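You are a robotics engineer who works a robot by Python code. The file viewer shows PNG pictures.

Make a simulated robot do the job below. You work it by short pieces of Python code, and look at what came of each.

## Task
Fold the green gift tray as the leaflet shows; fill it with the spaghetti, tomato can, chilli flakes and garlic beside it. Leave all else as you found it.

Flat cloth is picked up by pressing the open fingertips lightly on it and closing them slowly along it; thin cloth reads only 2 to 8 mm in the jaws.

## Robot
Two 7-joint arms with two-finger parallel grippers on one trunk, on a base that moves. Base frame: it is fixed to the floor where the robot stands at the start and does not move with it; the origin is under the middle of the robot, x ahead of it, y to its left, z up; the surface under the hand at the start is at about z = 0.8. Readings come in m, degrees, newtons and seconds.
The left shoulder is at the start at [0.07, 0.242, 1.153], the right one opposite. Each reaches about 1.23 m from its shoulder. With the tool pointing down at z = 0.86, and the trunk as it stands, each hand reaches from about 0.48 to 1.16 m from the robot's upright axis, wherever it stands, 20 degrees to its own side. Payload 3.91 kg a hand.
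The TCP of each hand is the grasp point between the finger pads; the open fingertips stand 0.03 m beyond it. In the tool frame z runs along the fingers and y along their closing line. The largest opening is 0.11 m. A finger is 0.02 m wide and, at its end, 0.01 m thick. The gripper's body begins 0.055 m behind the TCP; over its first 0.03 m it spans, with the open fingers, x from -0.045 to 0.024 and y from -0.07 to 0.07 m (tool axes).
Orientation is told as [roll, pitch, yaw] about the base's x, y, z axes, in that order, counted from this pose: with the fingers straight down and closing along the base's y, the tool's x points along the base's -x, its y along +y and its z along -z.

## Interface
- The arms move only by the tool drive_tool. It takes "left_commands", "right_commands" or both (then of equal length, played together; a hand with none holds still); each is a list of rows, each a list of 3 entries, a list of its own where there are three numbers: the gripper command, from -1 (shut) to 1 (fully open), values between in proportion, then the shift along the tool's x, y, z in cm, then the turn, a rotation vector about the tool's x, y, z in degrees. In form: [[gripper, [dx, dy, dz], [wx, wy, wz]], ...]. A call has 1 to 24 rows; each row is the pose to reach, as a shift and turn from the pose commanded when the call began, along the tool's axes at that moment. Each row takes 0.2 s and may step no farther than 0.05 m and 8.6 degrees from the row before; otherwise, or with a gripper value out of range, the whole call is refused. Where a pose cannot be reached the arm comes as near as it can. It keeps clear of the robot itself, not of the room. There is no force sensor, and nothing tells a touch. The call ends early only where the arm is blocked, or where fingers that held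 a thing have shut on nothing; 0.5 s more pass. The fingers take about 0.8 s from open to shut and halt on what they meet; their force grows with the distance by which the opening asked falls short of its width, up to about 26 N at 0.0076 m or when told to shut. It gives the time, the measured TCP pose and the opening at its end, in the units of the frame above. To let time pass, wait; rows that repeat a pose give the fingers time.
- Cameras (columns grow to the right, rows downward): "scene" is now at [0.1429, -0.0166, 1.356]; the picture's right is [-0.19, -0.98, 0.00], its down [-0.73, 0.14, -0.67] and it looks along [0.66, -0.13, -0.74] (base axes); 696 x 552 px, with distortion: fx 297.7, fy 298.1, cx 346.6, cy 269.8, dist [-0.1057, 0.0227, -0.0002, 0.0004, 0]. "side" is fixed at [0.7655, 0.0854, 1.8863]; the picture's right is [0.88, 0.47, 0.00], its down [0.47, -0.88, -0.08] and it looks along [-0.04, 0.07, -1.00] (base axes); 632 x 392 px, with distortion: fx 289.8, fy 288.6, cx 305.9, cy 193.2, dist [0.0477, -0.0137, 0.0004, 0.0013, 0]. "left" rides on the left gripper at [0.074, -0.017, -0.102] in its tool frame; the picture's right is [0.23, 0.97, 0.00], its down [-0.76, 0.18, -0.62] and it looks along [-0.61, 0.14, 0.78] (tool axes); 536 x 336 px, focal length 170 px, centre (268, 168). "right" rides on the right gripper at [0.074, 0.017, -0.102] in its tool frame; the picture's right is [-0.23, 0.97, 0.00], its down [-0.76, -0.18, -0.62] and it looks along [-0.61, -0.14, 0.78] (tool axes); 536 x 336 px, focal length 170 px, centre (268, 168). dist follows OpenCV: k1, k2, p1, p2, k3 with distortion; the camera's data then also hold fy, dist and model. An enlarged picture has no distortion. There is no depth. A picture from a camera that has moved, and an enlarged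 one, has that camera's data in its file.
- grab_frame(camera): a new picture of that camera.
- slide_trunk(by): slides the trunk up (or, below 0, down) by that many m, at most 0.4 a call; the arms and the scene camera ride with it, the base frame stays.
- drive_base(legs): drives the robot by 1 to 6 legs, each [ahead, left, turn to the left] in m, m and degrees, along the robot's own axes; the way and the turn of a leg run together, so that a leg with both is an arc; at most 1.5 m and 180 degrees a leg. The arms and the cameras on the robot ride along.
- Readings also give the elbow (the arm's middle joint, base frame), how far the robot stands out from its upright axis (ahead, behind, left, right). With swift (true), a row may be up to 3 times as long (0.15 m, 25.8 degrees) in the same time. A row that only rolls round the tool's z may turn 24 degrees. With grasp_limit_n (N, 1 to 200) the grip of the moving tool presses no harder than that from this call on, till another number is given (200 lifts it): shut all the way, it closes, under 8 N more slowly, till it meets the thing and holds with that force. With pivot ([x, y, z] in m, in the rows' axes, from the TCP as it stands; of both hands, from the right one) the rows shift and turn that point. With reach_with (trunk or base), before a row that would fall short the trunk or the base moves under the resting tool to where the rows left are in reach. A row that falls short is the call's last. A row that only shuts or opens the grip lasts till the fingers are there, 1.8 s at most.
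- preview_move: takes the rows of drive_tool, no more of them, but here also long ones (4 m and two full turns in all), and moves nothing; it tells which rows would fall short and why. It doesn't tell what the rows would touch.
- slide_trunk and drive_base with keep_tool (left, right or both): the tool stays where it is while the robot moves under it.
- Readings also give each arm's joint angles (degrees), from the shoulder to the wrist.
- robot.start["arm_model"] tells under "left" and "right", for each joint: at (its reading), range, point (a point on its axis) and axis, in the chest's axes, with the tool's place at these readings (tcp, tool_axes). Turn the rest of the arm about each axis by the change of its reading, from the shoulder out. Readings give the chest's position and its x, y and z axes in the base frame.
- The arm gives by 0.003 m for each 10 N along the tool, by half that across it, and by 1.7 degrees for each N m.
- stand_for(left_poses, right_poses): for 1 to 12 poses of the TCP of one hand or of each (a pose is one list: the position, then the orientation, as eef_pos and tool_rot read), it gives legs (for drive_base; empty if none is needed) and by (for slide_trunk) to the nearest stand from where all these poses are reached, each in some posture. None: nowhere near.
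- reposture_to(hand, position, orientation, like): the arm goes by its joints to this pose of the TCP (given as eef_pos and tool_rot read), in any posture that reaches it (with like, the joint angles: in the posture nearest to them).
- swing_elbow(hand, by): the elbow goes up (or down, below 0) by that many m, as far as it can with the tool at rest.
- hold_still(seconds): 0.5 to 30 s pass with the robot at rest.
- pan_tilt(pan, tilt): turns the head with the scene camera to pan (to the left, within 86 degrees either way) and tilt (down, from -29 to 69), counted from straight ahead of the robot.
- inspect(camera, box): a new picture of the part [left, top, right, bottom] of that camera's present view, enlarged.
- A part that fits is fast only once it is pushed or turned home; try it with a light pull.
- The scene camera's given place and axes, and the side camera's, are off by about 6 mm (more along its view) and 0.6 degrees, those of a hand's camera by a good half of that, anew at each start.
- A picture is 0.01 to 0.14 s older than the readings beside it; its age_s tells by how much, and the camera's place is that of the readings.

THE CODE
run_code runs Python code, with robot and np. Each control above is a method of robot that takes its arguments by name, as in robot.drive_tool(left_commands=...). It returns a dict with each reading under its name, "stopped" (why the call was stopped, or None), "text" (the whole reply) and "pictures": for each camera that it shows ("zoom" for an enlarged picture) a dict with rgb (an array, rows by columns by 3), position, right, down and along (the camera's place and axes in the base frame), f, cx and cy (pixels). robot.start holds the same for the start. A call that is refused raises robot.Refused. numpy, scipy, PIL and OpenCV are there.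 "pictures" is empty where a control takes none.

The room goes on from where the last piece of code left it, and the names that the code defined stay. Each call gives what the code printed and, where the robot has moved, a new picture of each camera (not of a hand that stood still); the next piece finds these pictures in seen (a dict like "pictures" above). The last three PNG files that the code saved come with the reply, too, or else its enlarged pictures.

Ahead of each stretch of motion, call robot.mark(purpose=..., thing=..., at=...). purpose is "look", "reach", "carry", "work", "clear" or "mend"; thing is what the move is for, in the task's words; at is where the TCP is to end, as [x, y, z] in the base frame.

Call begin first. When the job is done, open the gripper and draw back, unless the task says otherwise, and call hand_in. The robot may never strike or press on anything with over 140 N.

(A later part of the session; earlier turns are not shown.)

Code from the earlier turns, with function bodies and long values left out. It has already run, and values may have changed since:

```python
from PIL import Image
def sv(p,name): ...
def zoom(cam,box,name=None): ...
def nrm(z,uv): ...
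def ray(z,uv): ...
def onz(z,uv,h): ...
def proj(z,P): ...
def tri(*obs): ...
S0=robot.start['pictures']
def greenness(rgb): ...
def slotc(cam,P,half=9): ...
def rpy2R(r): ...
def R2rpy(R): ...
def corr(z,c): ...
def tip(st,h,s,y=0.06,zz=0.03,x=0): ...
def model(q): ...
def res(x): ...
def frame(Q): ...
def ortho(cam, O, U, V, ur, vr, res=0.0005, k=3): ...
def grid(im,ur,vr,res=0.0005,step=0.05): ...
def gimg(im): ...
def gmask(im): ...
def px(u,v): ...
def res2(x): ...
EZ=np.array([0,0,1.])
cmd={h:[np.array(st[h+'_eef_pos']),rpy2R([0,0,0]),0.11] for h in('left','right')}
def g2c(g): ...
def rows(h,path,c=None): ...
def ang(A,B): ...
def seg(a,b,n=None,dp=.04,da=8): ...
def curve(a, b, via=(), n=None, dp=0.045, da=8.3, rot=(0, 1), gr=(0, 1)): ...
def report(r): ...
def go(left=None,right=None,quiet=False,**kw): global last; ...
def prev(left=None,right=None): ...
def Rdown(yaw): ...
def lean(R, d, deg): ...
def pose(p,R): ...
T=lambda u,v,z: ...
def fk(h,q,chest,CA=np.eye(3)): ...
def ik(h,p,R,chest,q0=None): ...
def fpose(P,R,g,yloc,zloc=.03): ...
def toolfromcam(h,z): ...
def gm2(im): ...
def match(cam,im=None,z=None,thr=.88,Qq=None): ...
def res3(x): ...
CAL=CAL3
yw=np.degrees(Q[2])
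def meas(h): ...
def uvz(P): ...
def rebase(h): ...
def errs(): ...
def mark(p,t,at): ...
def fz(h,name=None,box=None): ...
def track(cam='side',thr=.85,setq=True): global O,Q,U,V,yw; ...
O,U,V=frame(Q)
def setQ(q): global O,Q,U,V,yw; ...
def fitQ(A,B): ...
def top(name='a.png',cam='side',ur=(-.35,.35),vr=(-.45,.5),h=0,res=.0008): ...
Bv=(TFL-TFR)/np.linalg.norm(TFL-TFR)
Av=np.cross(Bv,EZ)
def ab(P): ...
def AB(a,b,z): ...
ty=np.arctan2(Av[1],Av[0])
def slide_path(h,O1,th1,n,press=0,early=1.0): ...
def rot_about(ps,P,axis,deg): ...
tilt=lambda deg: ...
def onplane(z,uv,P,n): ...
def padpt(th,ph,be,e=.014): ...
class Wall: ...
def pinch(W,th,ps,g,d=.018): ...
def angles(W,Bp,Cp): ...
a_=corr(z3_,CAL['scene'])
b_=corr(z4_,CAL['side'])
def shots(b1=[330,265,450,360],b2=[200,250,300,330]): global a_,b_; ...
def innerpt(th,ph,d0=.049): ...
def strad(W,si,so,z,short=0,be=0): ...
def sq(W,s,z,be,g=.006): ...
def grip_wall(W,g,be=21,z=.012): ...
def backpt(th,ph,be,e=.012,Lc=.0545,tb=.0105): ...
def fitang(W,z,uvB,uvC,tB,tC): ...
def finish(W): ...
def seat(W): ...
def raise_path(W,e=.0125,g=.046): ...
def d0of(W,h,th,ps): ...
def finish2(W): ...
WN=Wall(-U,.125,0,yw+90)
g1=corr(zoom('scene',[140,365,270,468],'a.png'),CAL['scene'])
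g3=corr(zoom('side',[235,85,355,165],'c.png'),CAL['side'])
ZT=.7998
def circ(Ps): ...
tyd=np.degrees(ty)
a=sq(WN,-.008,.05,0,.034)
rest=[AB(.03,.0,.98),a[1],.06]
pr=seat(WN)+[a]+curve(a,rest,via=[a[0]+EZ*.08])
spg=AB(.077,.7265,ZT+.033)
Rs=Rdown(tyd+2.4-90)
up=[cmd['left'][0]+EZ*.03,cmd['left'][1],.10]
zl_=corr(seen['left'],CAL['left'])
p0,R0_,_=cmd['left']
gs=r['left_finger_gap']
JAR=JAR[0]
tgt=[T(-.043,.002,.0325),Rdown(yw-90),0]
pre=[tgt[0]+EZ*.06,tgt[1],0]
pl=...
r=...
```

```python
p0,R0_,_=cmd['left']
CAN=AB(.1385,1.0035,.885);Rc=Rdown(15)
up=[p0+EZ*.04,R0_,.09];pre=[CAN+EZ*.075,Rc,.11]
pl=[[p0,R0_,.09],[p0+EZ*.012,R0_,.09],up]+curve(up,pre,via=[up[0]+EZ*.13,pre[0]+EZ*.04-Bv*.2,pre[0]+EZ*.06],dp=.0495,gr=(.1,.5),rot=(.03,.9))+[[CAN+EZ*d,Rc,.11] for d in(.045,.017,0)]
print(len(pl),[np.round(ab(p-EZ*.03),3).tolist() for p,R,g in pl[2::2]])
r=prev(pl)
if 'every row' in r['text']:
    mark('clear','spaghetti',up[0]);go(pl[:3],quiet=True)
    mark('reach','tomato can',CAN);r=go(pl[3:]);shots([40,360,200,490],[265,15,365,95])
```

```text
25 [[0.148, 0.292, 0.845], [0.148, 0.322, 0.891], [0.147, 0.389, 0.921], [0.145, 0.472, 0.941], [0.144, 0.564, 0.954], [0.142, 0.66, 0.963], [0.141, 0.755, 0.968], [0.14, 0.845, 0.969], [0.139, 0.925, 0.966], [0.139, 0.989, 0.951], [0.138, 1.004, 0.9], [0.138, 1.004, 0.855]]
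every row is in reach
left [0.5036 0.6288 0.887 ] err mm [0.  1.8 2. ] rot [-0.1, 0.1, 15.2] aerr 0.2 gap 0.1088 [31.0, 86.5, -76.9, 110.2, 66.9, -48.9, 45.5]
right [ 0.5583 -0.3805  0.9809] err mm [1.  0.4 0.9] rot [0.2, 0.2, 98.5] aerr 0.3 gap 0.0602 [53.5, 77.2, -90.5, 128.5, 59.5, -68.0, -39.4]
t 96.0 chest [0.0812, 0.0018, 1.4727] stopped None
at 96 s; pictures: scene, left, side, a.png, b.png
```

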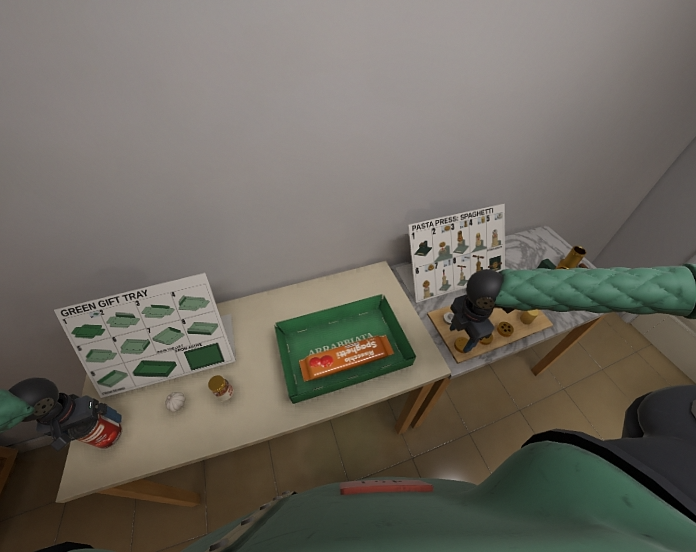

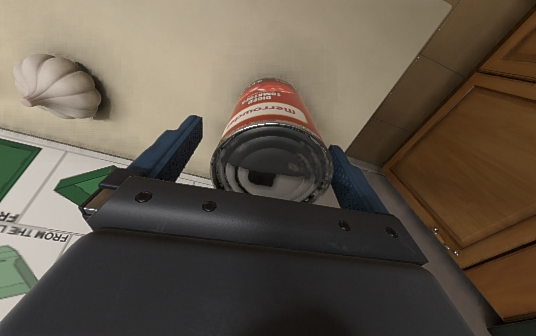

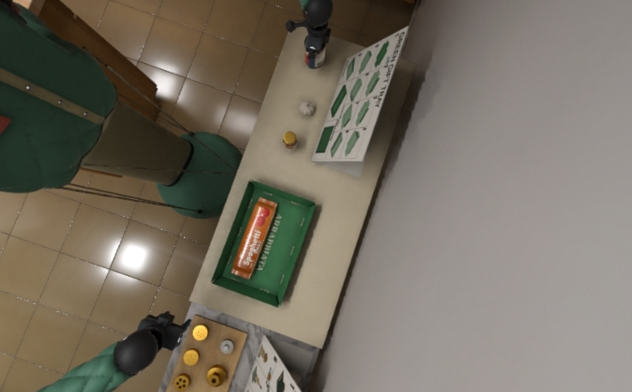

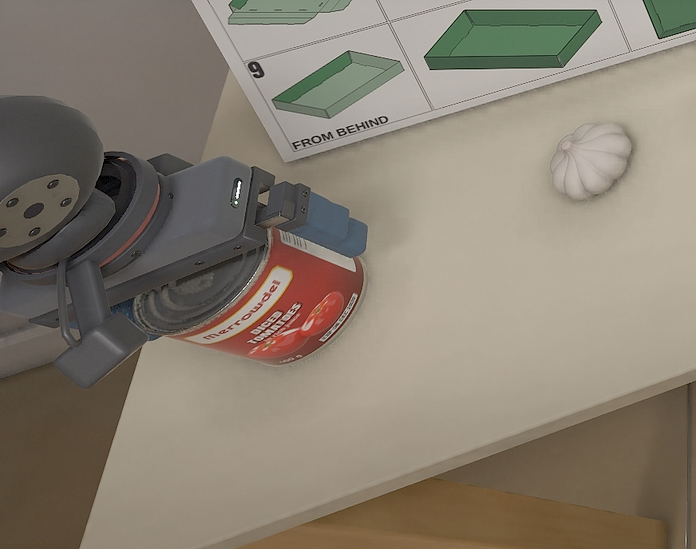

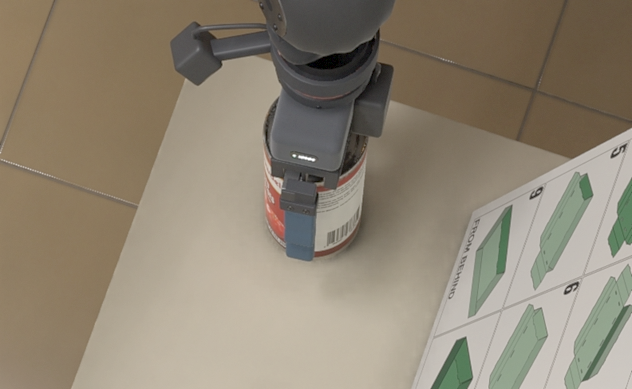

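```python
zl_=corr(seen['left'],CAL['left']);p,R=meas('left')
c=circ([onz(zl_,uv,.908) for uv in((211,167),(232,133),(273,122),(315,139),(333,170),(323,196))]);off=R.T@(np.r_[c[:2],p[2]]-p);print('can in tool',off,c[2])
print('garlic',ab(tri((zl_,(57,86)),(corr(seen['side'],CAL['side']),(307,108)))[0]))
if abs(off[0])<.005 and abs(off[1])<.007:
    rebase('left');p0,R0_,_=cmd['left']
    r=go(left=[[p0,R0_,0]],grasp_limit_n=22)
    if .065<r['left_finger_gap']<.08:
        up=[p0+EZ*.03,R0_,0];tgt=[T(.052,-.095,0),Rdown(yw),0];tgt[0][2]=p0[2]+.0022;pre=[tgt[0]+EZ*.06,tgt[1],0]
        pl=[[p0+EZ*.01,R0_,0],up]+curve(up,pre,via=[up[0]+EZ*.13,up[0]+EZ*.10-Bv*.2,pre[0]+EZ*.06-Av*.08+Bv*.15,pre[0]+EZ*.04],dp=.0495)+[[tgt[0]+EZ*d,tgt[1],0] for d in(.036,.016,.005,0)]
        print(len(pl),[np.round(ab(p-EZ*(p0[2]-ZT)),3).tolist() for p,R,g in pl[1::2]])
        r=prev(pl)
        if 'every row' in r['text']:
            mark('carry','tomato can',tgt[0]);go(pl[:3],quiet=True);r=go(pl[3:]);shots([265,255,455,420],[200,170,340,315])
```

```text
can in tool [ 0.0027  0.0021 -0.    ] 0.03799624199977765
garlic [0.1727 0.808  0.8162]
left [0.5024 0.6289 0.8865] err mm [-2.6  0.7  0.1] rot [0.0, 0.2, 15.2] aerr 0.3 gap 0.0742 [30.9, 86.4, -76.8, 110.1, 66.8, -49.1, 45.5]
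right [ 0.558  -0.3806  0.9809] err mm [0.7 0.3 0.9] rot [0.2, 0.2, 98.5] aerr 0.3 gap 0.0602 [53.5, 77.2, -90.5, 128.5, 59.5, -68.0, -39.5]
t 97.4 chest [0.0803, 0.0027, 1.4718] stopped None
28 [[0.14, 1.004, 0.83], [0.14, 0.984, 0.88], [0.142, 0.921, 0.909], [0.145, 0.841, 0.921], [0.151, 0.752, 0.925], [0.159, 0.658, 0.925], [0.168, 0.563, 0.922], [0.18, 0.47, 0.917], [0.194, 0.382, 0.91], [0.209, 0.303, 0.902], [0.226, 0.236, 0.889], [0.242, 0.193, 0.862], [0.242, 0.193, 0.818], [0.242, 0.193, 0.802]]
every row is in reach
left [ 0.7342 -0.1558  0.8893] err mm [-1.3  0.5  0.7] rot [0.0, 0.0, 8.4] aerr 0.0 gap 0.0743 [50.5, 10.1, -82.6, 86.6, 51.0, -86.9, 81.6]
right [ 0.5585 -0.3828  0.9805] err mm [ 1.2 -1.9  0.5] rot [0.2, 0.1, 98.5] aerr 0.2 gap 0.0602 [53.6, 77.3, -90.4, 129.2, 59.1, -68.4, -38.8]
t 104.9 chest [0.0872, -0.005, 1.4721] stopped None
at 105 s; pictures: scene, left, side, a.png, b.png
```

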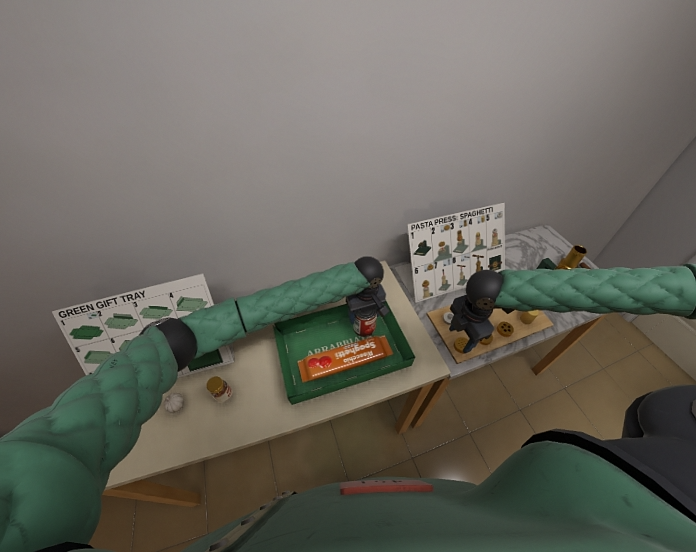

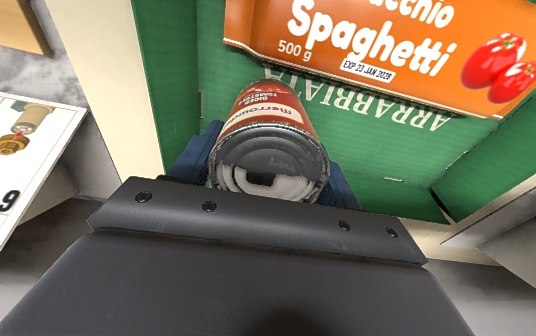

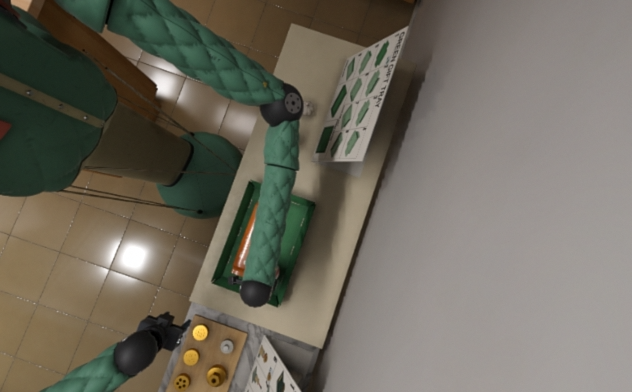

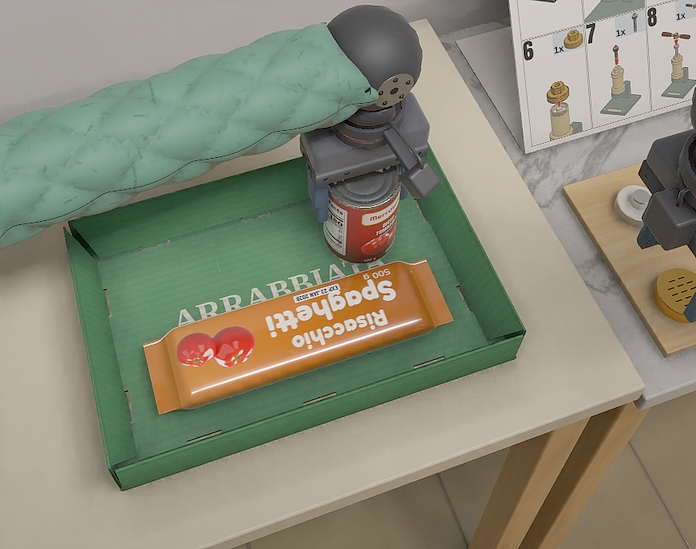

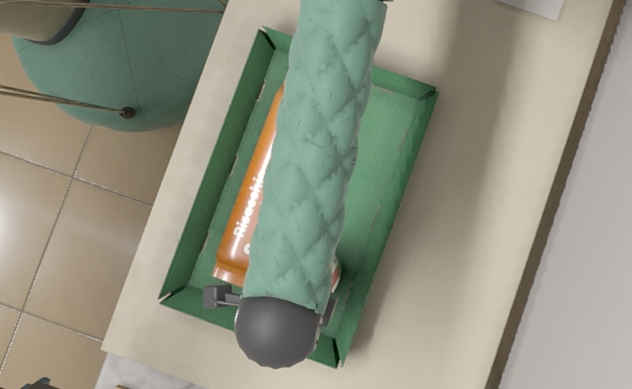

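```python
p0,R0_,_=cmd['left']
JG=AB(.1595,.666,.865);Rj=Rdown(yw)
up=[p0+EZ*.058,R0_,.098];pre=[JG+EZ*.062,Rj,.085]
pl=[[p0,R0_,.098],[p0+EZ*.018,R0_,.098],up]+curve(up,pre,via=[up[0]+EZ*.06,up[0]+EZ*.03+Bv*.05,pre[0]+EZ*.05-Bv*.06,pre[0]+EZ*.05],dp=.0495,gr=(.3,.7))+[[JG+EZ*d,Rj,.085] for d in(.036,.013,0)]
print(len(pl),[np.round(ab(p-EZ*.03),3).tolist() for p,R,g in pl[2:]])
r=prev(pl)
if 'every row' in r['text']:
    mark('clear','tomato can',up[0]);go(pl[:3],quiet=True)
    mark('reach','chilli flakes',JG);r=go(pl[3:]);shots([140,330,300,460],[245,95,345,175])
```

```text
19 [[0.242, 0.193, 0.917], [0.241, 0.203, 0.941], [0.236, 0.235, 0.95], [0.229, 0.273, 0.952], [0.222, 0.315, 0.952], [0.213, 0.359, 0.951], [0.205, 0.406, 0.95], [0.196, 0.453, 0.948], [0.187, 0.499, 0.945], [0.179, 0.544, 0.942], [0.171, 0.586, 0.938], [0.165, 0.623, 0.932], [0.161, 0.654, 0.92], [0.159, 0.666, 0.897], [0.159, 0.666, 0.871], [0.159, 0.666, 0.848], [0.159, 0.666, 0.835]]
every row is in reach
left [0.5757 0.2972 0.8645] err mm [-2.7 -0.1 -0.5] rot [0.1, 0.0, 8.2] aerr 0.2 gap 0.0842 [39.1, 59.0, -81.3, 117.9, 49.2, -71.8, 70.2]
right [ 0.5583 -0.3823  0.9807] err mm [ 1.  -1.4  0.7] rot [0.2, 0.1, 98.5] aerr 0.2 gap 0.0602 [53.5, 77.4, -90.5, 128.7, 59.4, -68.0, -39.4]
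t 109.9 chest [0.0823, -0.0008, 1.4713] stopped None
at 110 s; pictures: scene, left, side, a.png, b.png
```

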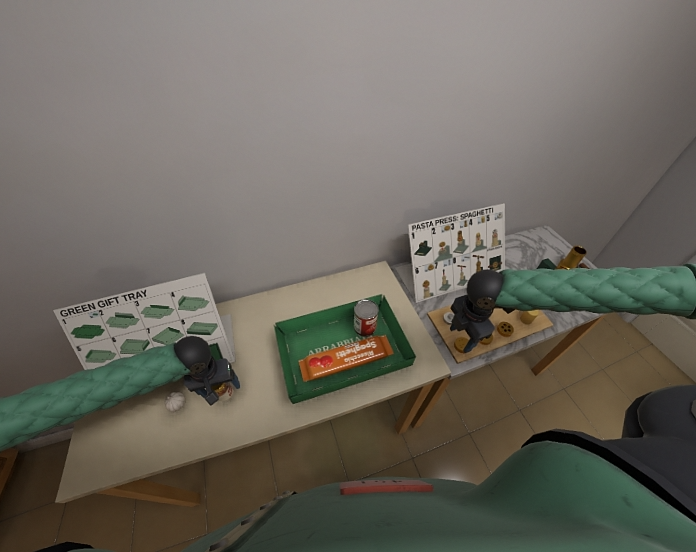

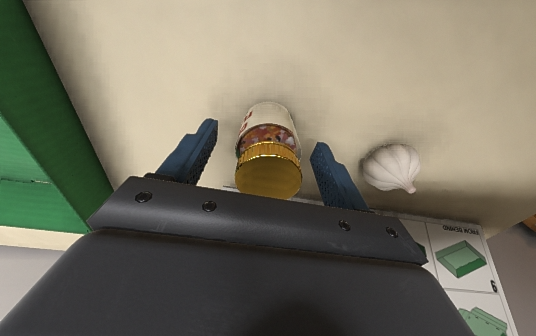

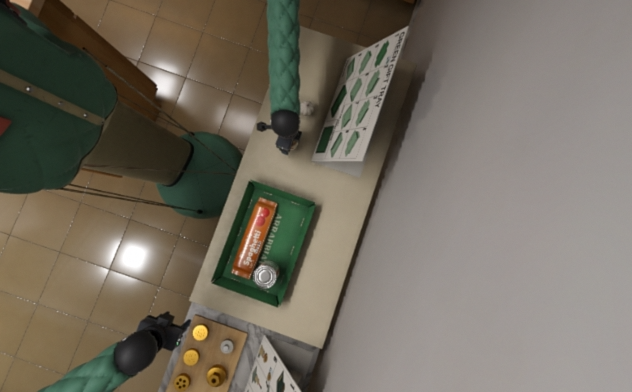

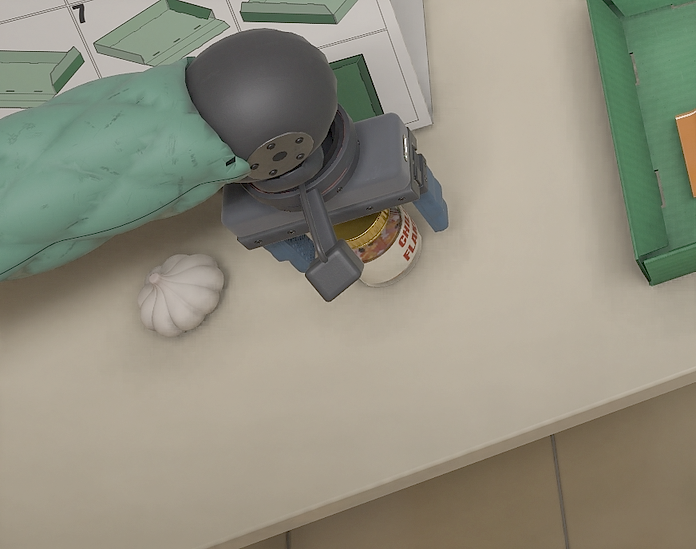

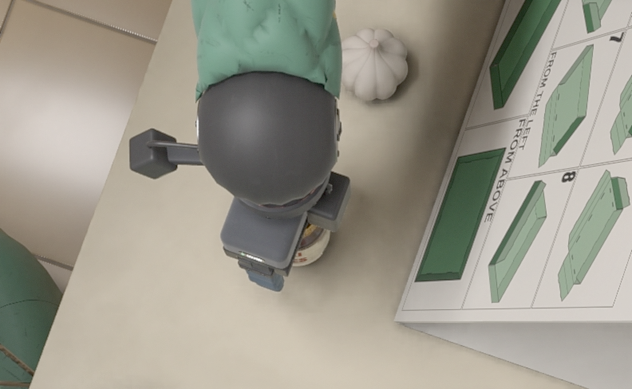

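```python
zl_=corr(seen['left'],CAL['left']);p,R=meas('left')
c=circ([onz(zl_,uv,.8835) for uv in((235,177),(246,161),(269,155),(293,163),(302,179),(293,195))]);off=R.T@(np.r_[c[:2],p[2]]-p);print('jar in tool',off,c[2])
GT=tri((zl_,(412,189)),(b_,(373,44)),(a_,(154,278)))[0];GM=tri((zl_,(390,167)),(b_,(375,65)),(a_,(182,294)))[0];print('garlic',ab(GT),ab(GM))
if abs(off[0])<.005 and abs(off[1])<.006:
    rebase('left');p0,R0_,_=cmd['left']
    r=go(left=[[p0,R0_,0]],grasp_limit_n=12)
    if .04<r['left_finger_gap']<.06:
        up=[p0+EZ*.03,R0_,0];tgt=[T(.05,.012,0),Rdown(yw),0];tgt[0][2]=p0[2]+.002;pre=[tgt[0]+EZ*.05,tgt[1],0]
        pl=[[p0+EZ*.01,R0_,0],up]+curve(up,pre,via=[up[0]+EZ*.08,pre[0]+EZ*.06],dp=.047)+[[tgt[0]+EZ*d,tgt[1],0] for d in(.028,.012,.004,0)]
        print(len(pl),[np.round(ab(p-EZ*(p0[2]-ZT)),3).tolist() for p,R,g in pl[1:]])
        r=prev(pl)
        if 'every row' in r['text']:
            mark('carry','chilli flakes',tgt[0]);r=go(pl);shots([265,255,455,420],[200,170,340,315])
```

```text
jar in tool [-0.0017  0.0011  0.    ] 0.021712032099623444
garlic [0.1727 0.8115 0.8492] [0.1738 0.8097 0.8126]
left [0.5768 0.2979 0.8641] err mm [-0.1  1.2 -0.2] rot [-0.1, 0.1, 8.2] aerr 0.2 gap 0.0513 [39.1, 59.1, -81.1, 117.7, 49.6, -71.6, 69.8]
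right [ 0.5585 -0.3825  0.9805] err mm [ 1.2 -1.6  0.5] rot [0.2, 0.1, 98.5] aerr 0.2 gap 0.0602 [53.5, 77.4, -90.5, 128.7, 59.4, -68.0, -39.4]
t 112.1 chest [0.0825, -0.001, 1.4713] stopped None
17 [[0.158, 0.666, 0.83], [0.161, 0.654, 0.852], [0.167, 0.627, 0.869], [0.175, 0.592, 0.88], [0.184, 0.552, 0.888], [0.194, 0.509, 0.892], [0.204, 0.465, 0.894], [0.213, 0.423, 0.893], [0.223, 0.382, 0.889], [0.231, 0.346, 0.882], [0.238, 0.315, 0.871], [0.241, 0.3, 0.852], [0.241, 0.3, 0.83], [0.241, 0.3, 0.814], [0.241, 0.3, 0.806], [0.241, 0.3, 0.802]]
every row is in reach
left [ 0.7175 -0.0521  0.8678] err mm [-0.4 -1.4  1.5] rot [0.1, -0.2, 8.3] aerr 0.2 gap 0.0513 [47.7, 20.4, -81.9, 94.3, 49.7, -85.1, 79.3]
right [ 0.5585 -0.3831  0.9804] err mm [ 1.2 -2.2  0.4] rot [0.2, 0.1, 98.5] aerr 0.2 gap 0.0602 [53.6, 77.3, -90.5, 129.1, 59.2, -68.3, -38.9]
t 115.7 chest [0.0846, -0.0044, 1.4721] stopped None
at 116 s; pictures: scene, left, side, a.png, b.png
```

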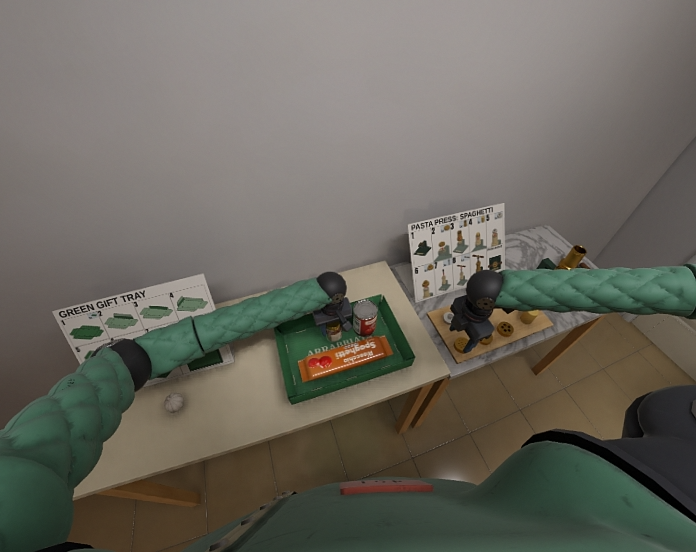

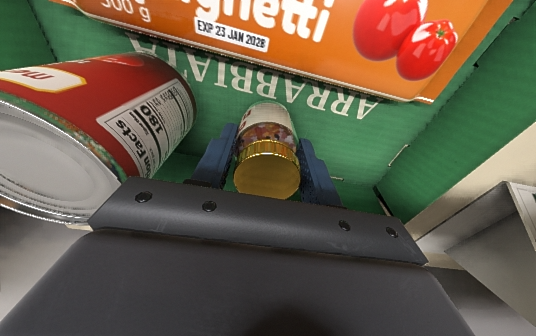

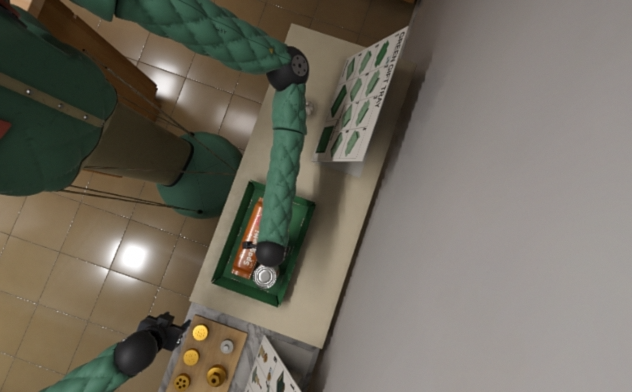

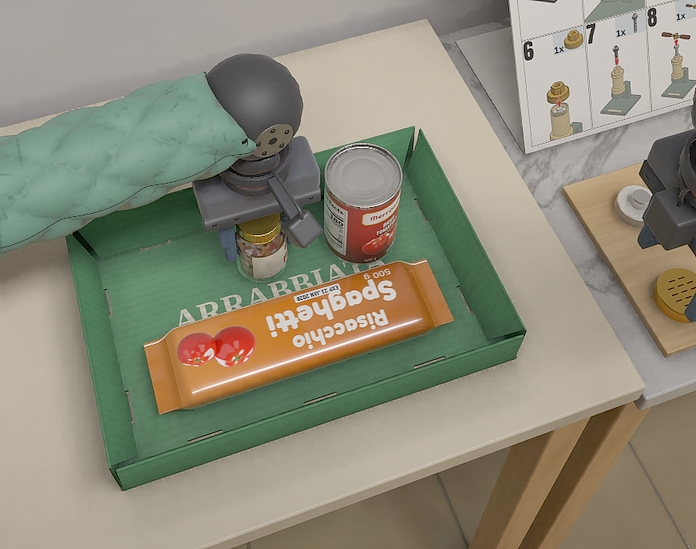

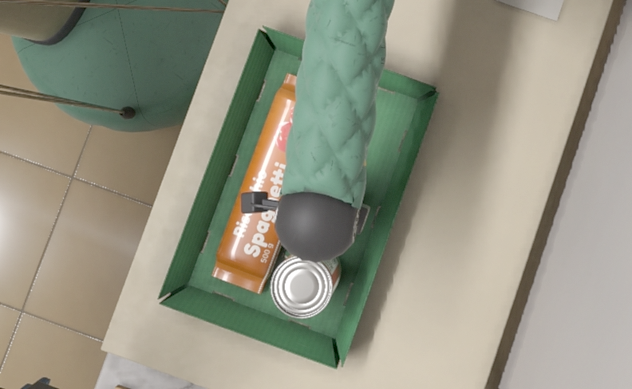

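```python
p0,R0_,_=cmd['left']
GG=AB(.1735,.810,.8355);Rj=Rdown(yw)
up=[p0+EZ*.058,R0_,.07];pre=[GG+EZ*.06,Rj,.088]
pl=[[p0,R0_,.069],[p0+EZ*.018,R0_,.069],up]+curve(up,pre,via=[up[0]+EZ*.06,up[0]+EZ*.03+Bv*.05,pre[0]+EZ*.06-Bv*.06,pre[0]+EZ*.05],dp=.0495,gr=(.3,.7))+[[GG+EZ*d,Rj,.088] for d in(.034,.012,0)]
print(len(pl),[np.round(ab(p-EZ*.03),3).tolist() for p,R,g in pl[2:]])
r=prev(pl)
if 'every row' in r['text']:
    mark('clear','chilli flakes',up[0]);go(pl[:3],quiet=True)
    mark('reach','garlic',GG);r=go(pl[3:]);fz('left','a.png',[160,70,380,208])
```

```text
20 [[0.241, 0.3, 0.894], [0.241, 0.31, 0.918], [0.237, 0.341, 0.927], [0.232, 0.378, 0.93], [0.226, 0.419, 0.93], [0.22, 0.463, 0.929], [0.214, 0.509, 0.927], [0.207, 0.556, 0.925], [0.2, 0.603, 0.922], [0.194, 0.648, 0.919], [0.188, 0.692, 0.915], [0.182, 0.733, 0.91], [0.178, 0.77, 0.902], [0.174, 0.799, 0.889], [0.173, 0.81, 0.865], [0.173, 0.81, 0.84], [0.173, 0.81, 0.818], [0.173, 0.81, 0.806]]
every row is in reach
left [0.5698 0.441  0.8339] err mm [ 0.7 -0.7 -1.6] rot [0.1, 0.2, 8.1] aerr 0.4 gap 0.0864 [36.4, 69.0, -80.5, 111.7, 54.4, -60.6, 57.2]
right [ 0.5587 -0.3806  0.9807] err mm [1.4 0.3 0.7] rot [0.2, 0.2, 98.5] aerr 0.3 gap 0.0602 [53.5, 77.3, -90.5, 128.6, 59.5, -68.0, -39.4]
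t 121.5 chest [0.0837, 0.0008, 1.4707] stopped None
at 122 s; pictures: scene, left, side, a.png
```

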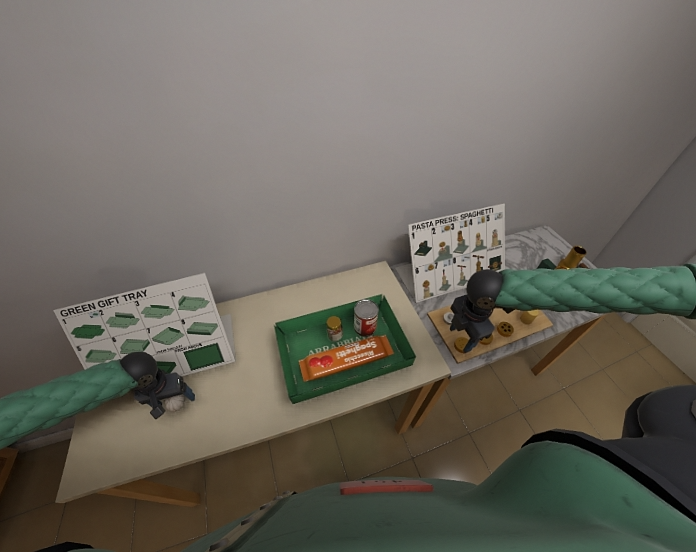

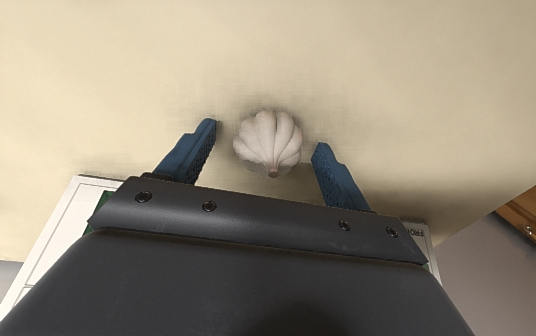

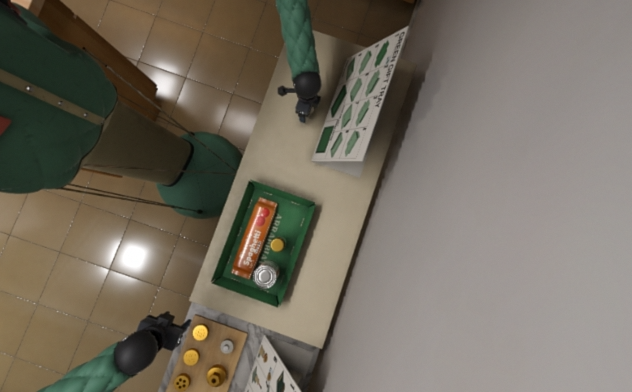

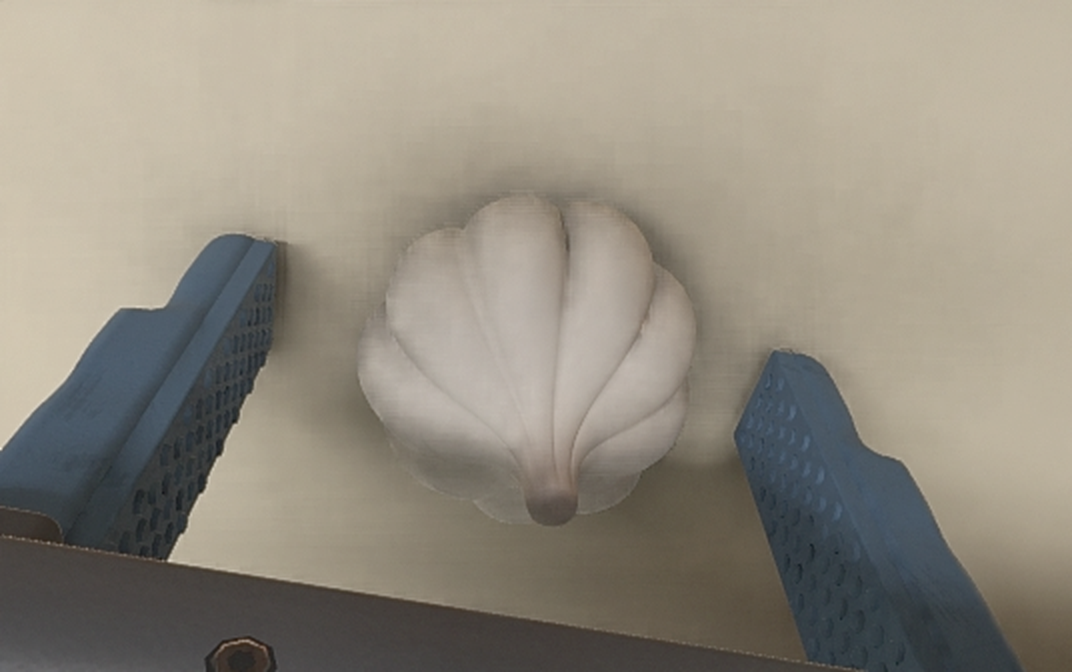

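```python
rebase('left');p0,R0_,_=cmd['left']
r=go(left=[[p0,R0_,0]],grasp_limit_n=8)
if .045<r['left_finger_gap']<.062:
    up=[p0+EZ*.025,R0_,0];tgt=[T(.05,.108,0),Rdown(yw),0];tgt[0][2]=p0[2]+.002;pre=[tgt[0]+EZ*.06,tgt[1],0]
    pl=[[p0+EZ*.008,R0_,0],up]+curve(up,pre,via=[up[0]+EZ*.08,pre[0]+EZ*.06],dp=.048)+[[tgt[0]+EZ*d,tgt[1],0] for d in(.034,.014,.004,0)]
    print(len(pl),[np.round(ab(p-EZ*(p0[2]-ZT)),3).tolist() for p,R,g in pl[1:]])
    r=prev(pl)
    if 'every row' in r['text']:
        mark('carry','garlic',tgt[0]);r=go(pl);shots([235,265,425,430],[200,170,340,315])
```

```text
left [0.5694 0.4411 0.8344] err mm [-0.2  0.4  0.2] rot [0.1, 0.2, 8.5] aerr 0.3 gap 0.0553 [36.3, 69.0, -80.4, 111.7, 54.5, -60.5, 57.4]
right [ 0.5588 -0.3805  0.9805] err mm [1.5 0.4 0.5] rot [0.2, 0.2, 98.5] aerr 0.3 gap 0.0602 [53.5, 77.3, -90.5, 128.6, 59.4, -68.0, -39.4]
t 124.2 chest [0.0837, 0.0009, 1.4707] stopped None
18 [[0.174, 0.809, 0.825], [0.176, 0.797, 0.847], [0.18, 0.77, 0.864], [0.186, 0.735, 0.876], [0.193, 0.695, 0.885], [0.2, 0.652, 0.891], [0.207, 0.608, 0.895], [0.215, 0.564, 0.898], [0.222, 0.52, 0.897], [0.229, 0.48, 0.895], [0.235, 0.443, 0.89], [0.24, 0.413, 0.88], [0.243, 0.396, 0.862], [0.243, 0.396, 0.836], [0.243, 0.396, 0.816], [0.243, 0.396, 0.806], [0.243, 0.396, 0.802]]
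every row is in reach
left [0.703  0.0455 0.8377] err mm [-1.   1.2  1.5] rot [0.0, -0.1, 8.4] aerr 0.1 gap 0.0553 [45.4, 29.4, -82.0, 98.0, 49.3, -80.9, 76.0]
right [ 0.5583 -0.3821  0.9811] err mm [ 1.  -1.2  1.1] rot [0.2, 0.1, 98.5] aerr 0.2 gap 0.0602 [53.5, 77.3, -90.5, 128.9, 59.2, -68.2, -39.0]
t 128.8 chest [0.0834, -0.0024, 1.4712] stopped None
at 129 s; pictures: scene, left, side, a.png, b.png
```

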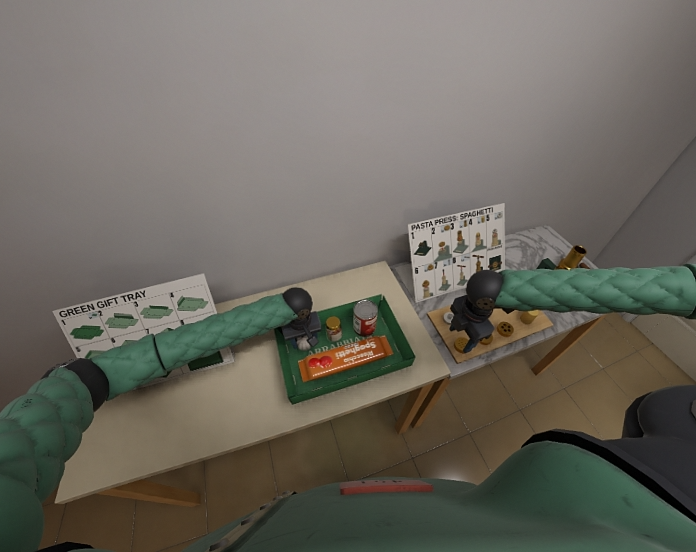

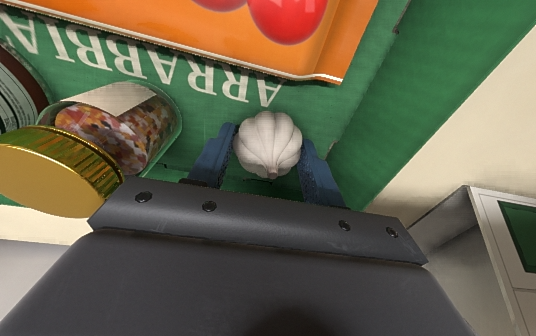

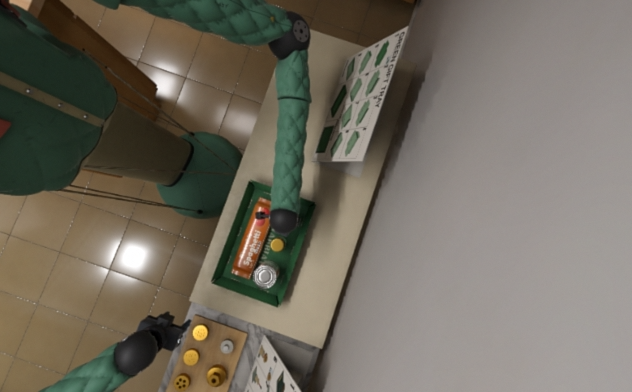

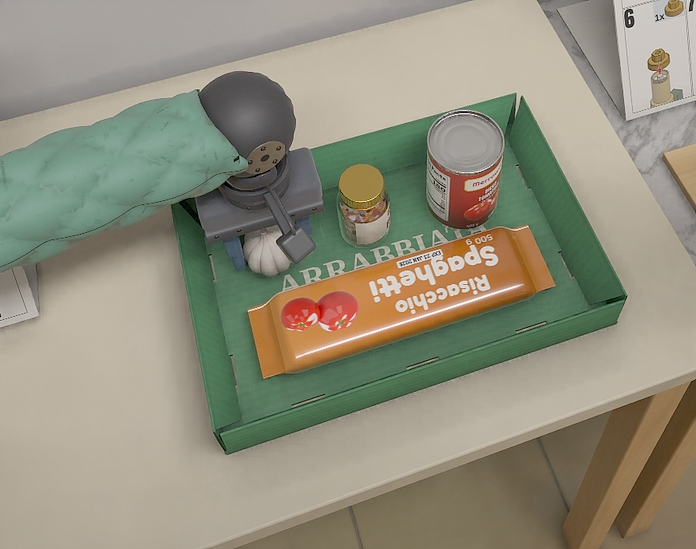

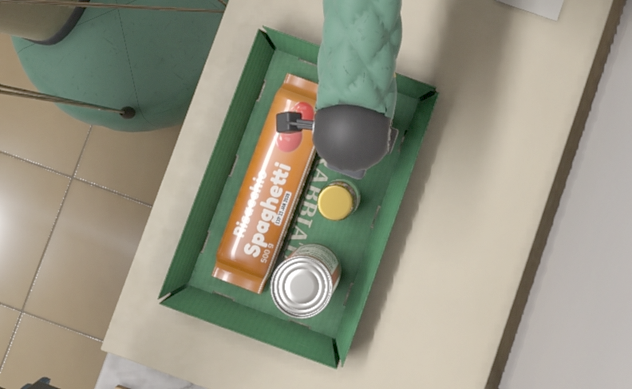

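```python
p0,R0_,_=cmd['left']
up=[p0+EZ*.058,R0_,.072];end=[AB(.12,.60,.99),R0_,.11]
pl=[[p0,R0_,.072],[p0+EZ*.018,R0_,.072],up]+curve(up,end,via=[up[0]+EZ*.09],gr=(.25,.9))
r=prev(pl)
if 'every row' in r['text']:
    mark('clear','garlic',end[0]);go(pl[:3],quiet=True);r=go(pl[3:],[[cmd['right'][0],cmd['right'][1],.11]],grasp_limit_n=200)
    shots([265,280,435,415],[200,170,340,315])
    now=robot.grab_frame(camera='side')['pictures']['side']['rgb']
    Image.fromarray(np.hstack([S0['side']['rgb'][:,140:440],now[:,140:440]])).resize((1500,980),Image.LANCZOS).save('c.png')
```

```text
every row is in reach
left [0.5495 0.2262 0.9913] err mm [-0.5  0.4  1.3] rot [0.0, 0.0, 8.3] aerr 0.1 gap 0.1098 [43.8, 57.2, -77.7, 131.3, 53.6, -85.5, 79.5]
right [ 0.5574 -0.3816  0.981 ] err mm [ 0.1 -0.7  1. ] rot [0.0, 0.1, 98.5] aerr 0.1 gap 0.1101 [53.4, 77.4, -90.5, 128.7, 59.1, -67.7, -39.2]
t 132.3 chest [0.0824, -0.0008, 1.4709] stopped None
at 132 s; pictures: scene, right, left, side, a.png, b.png, c.png
```

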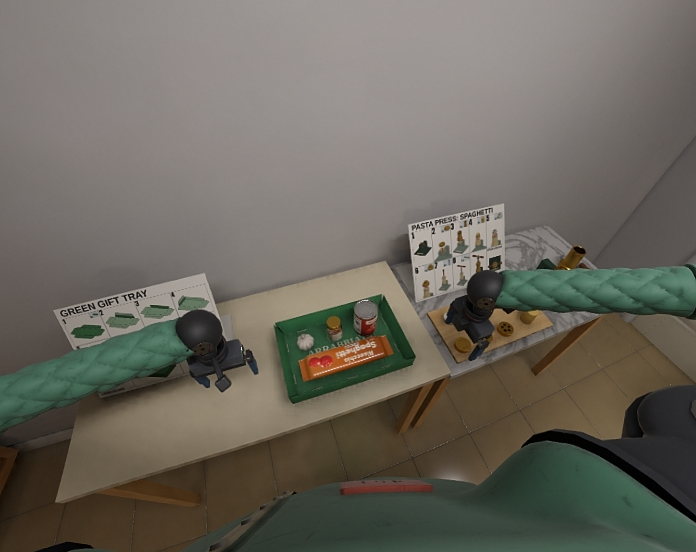

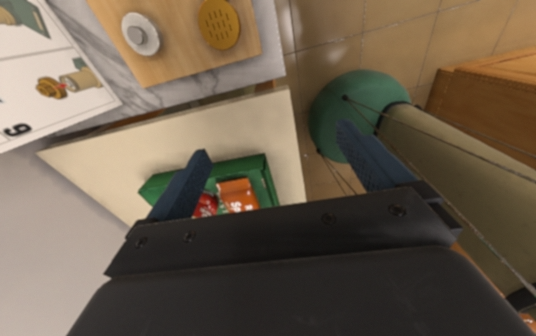

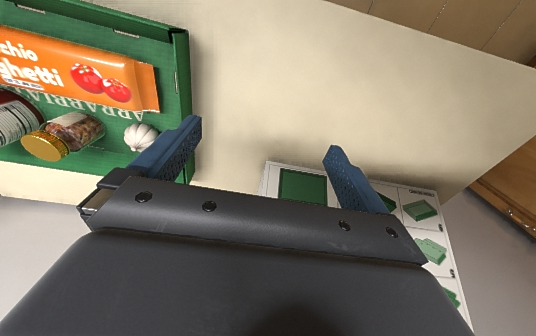

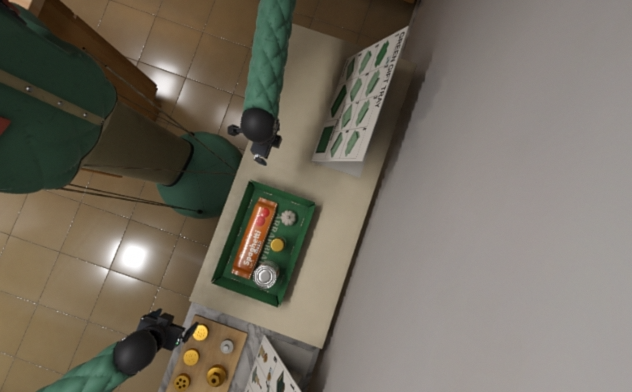

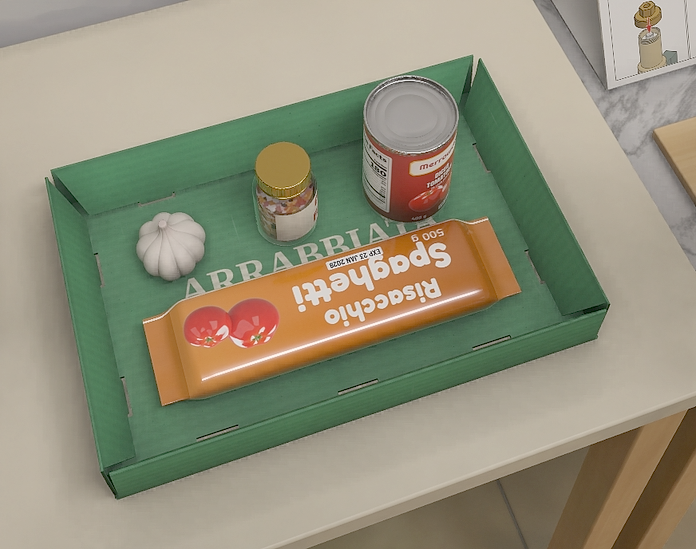

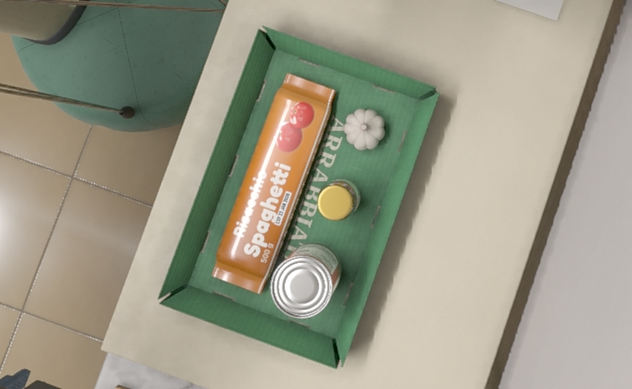

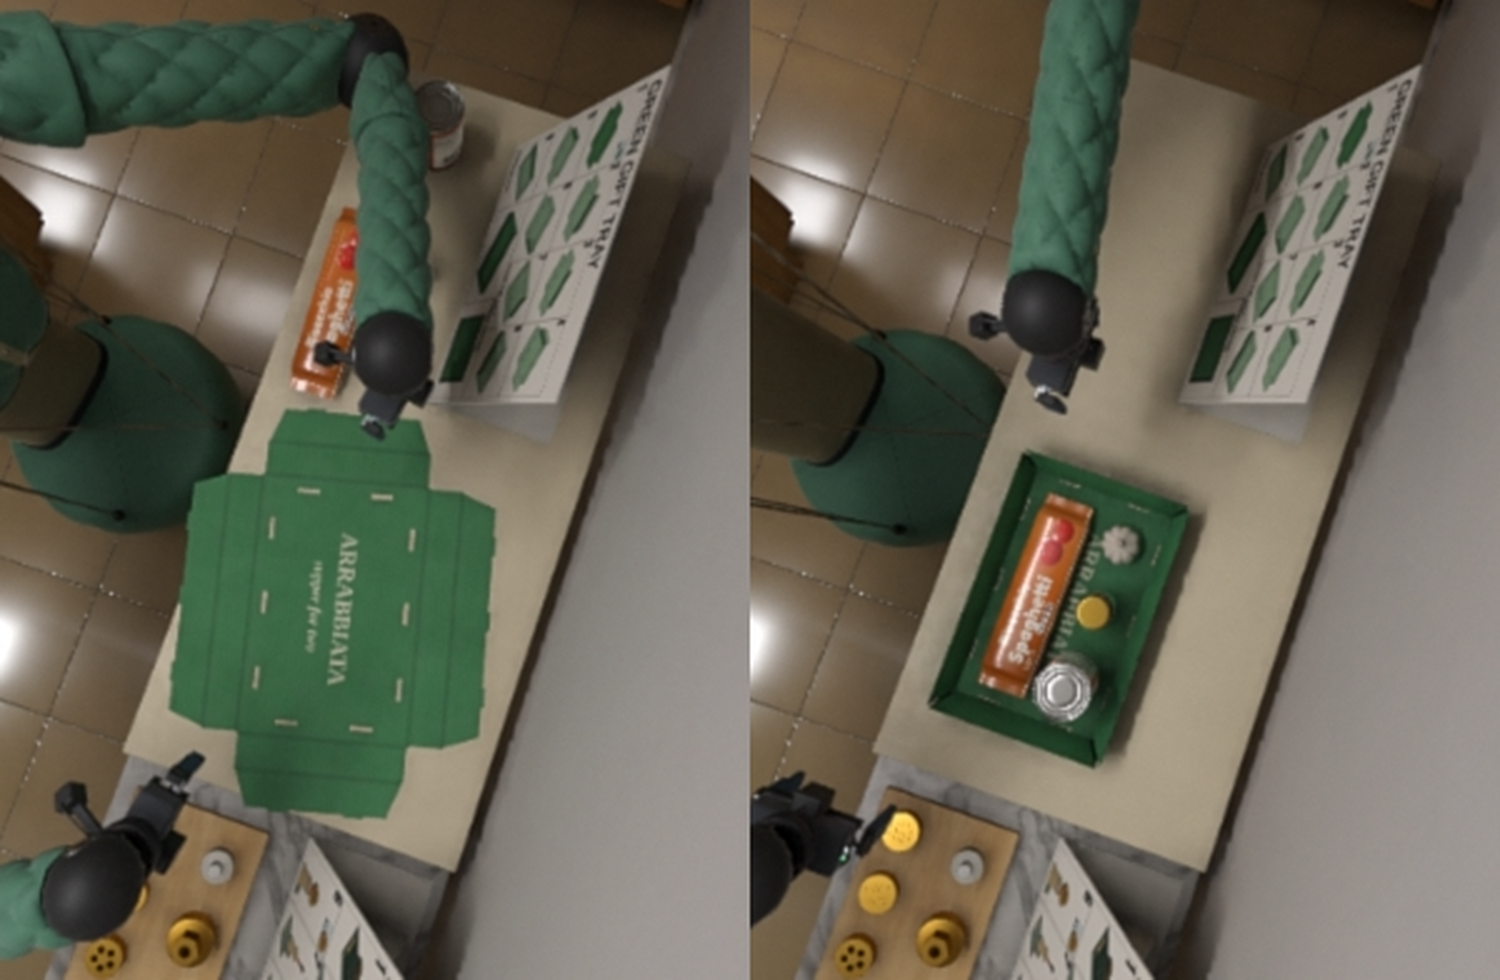

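Request:
hand_in()

```text
Handed in.
```

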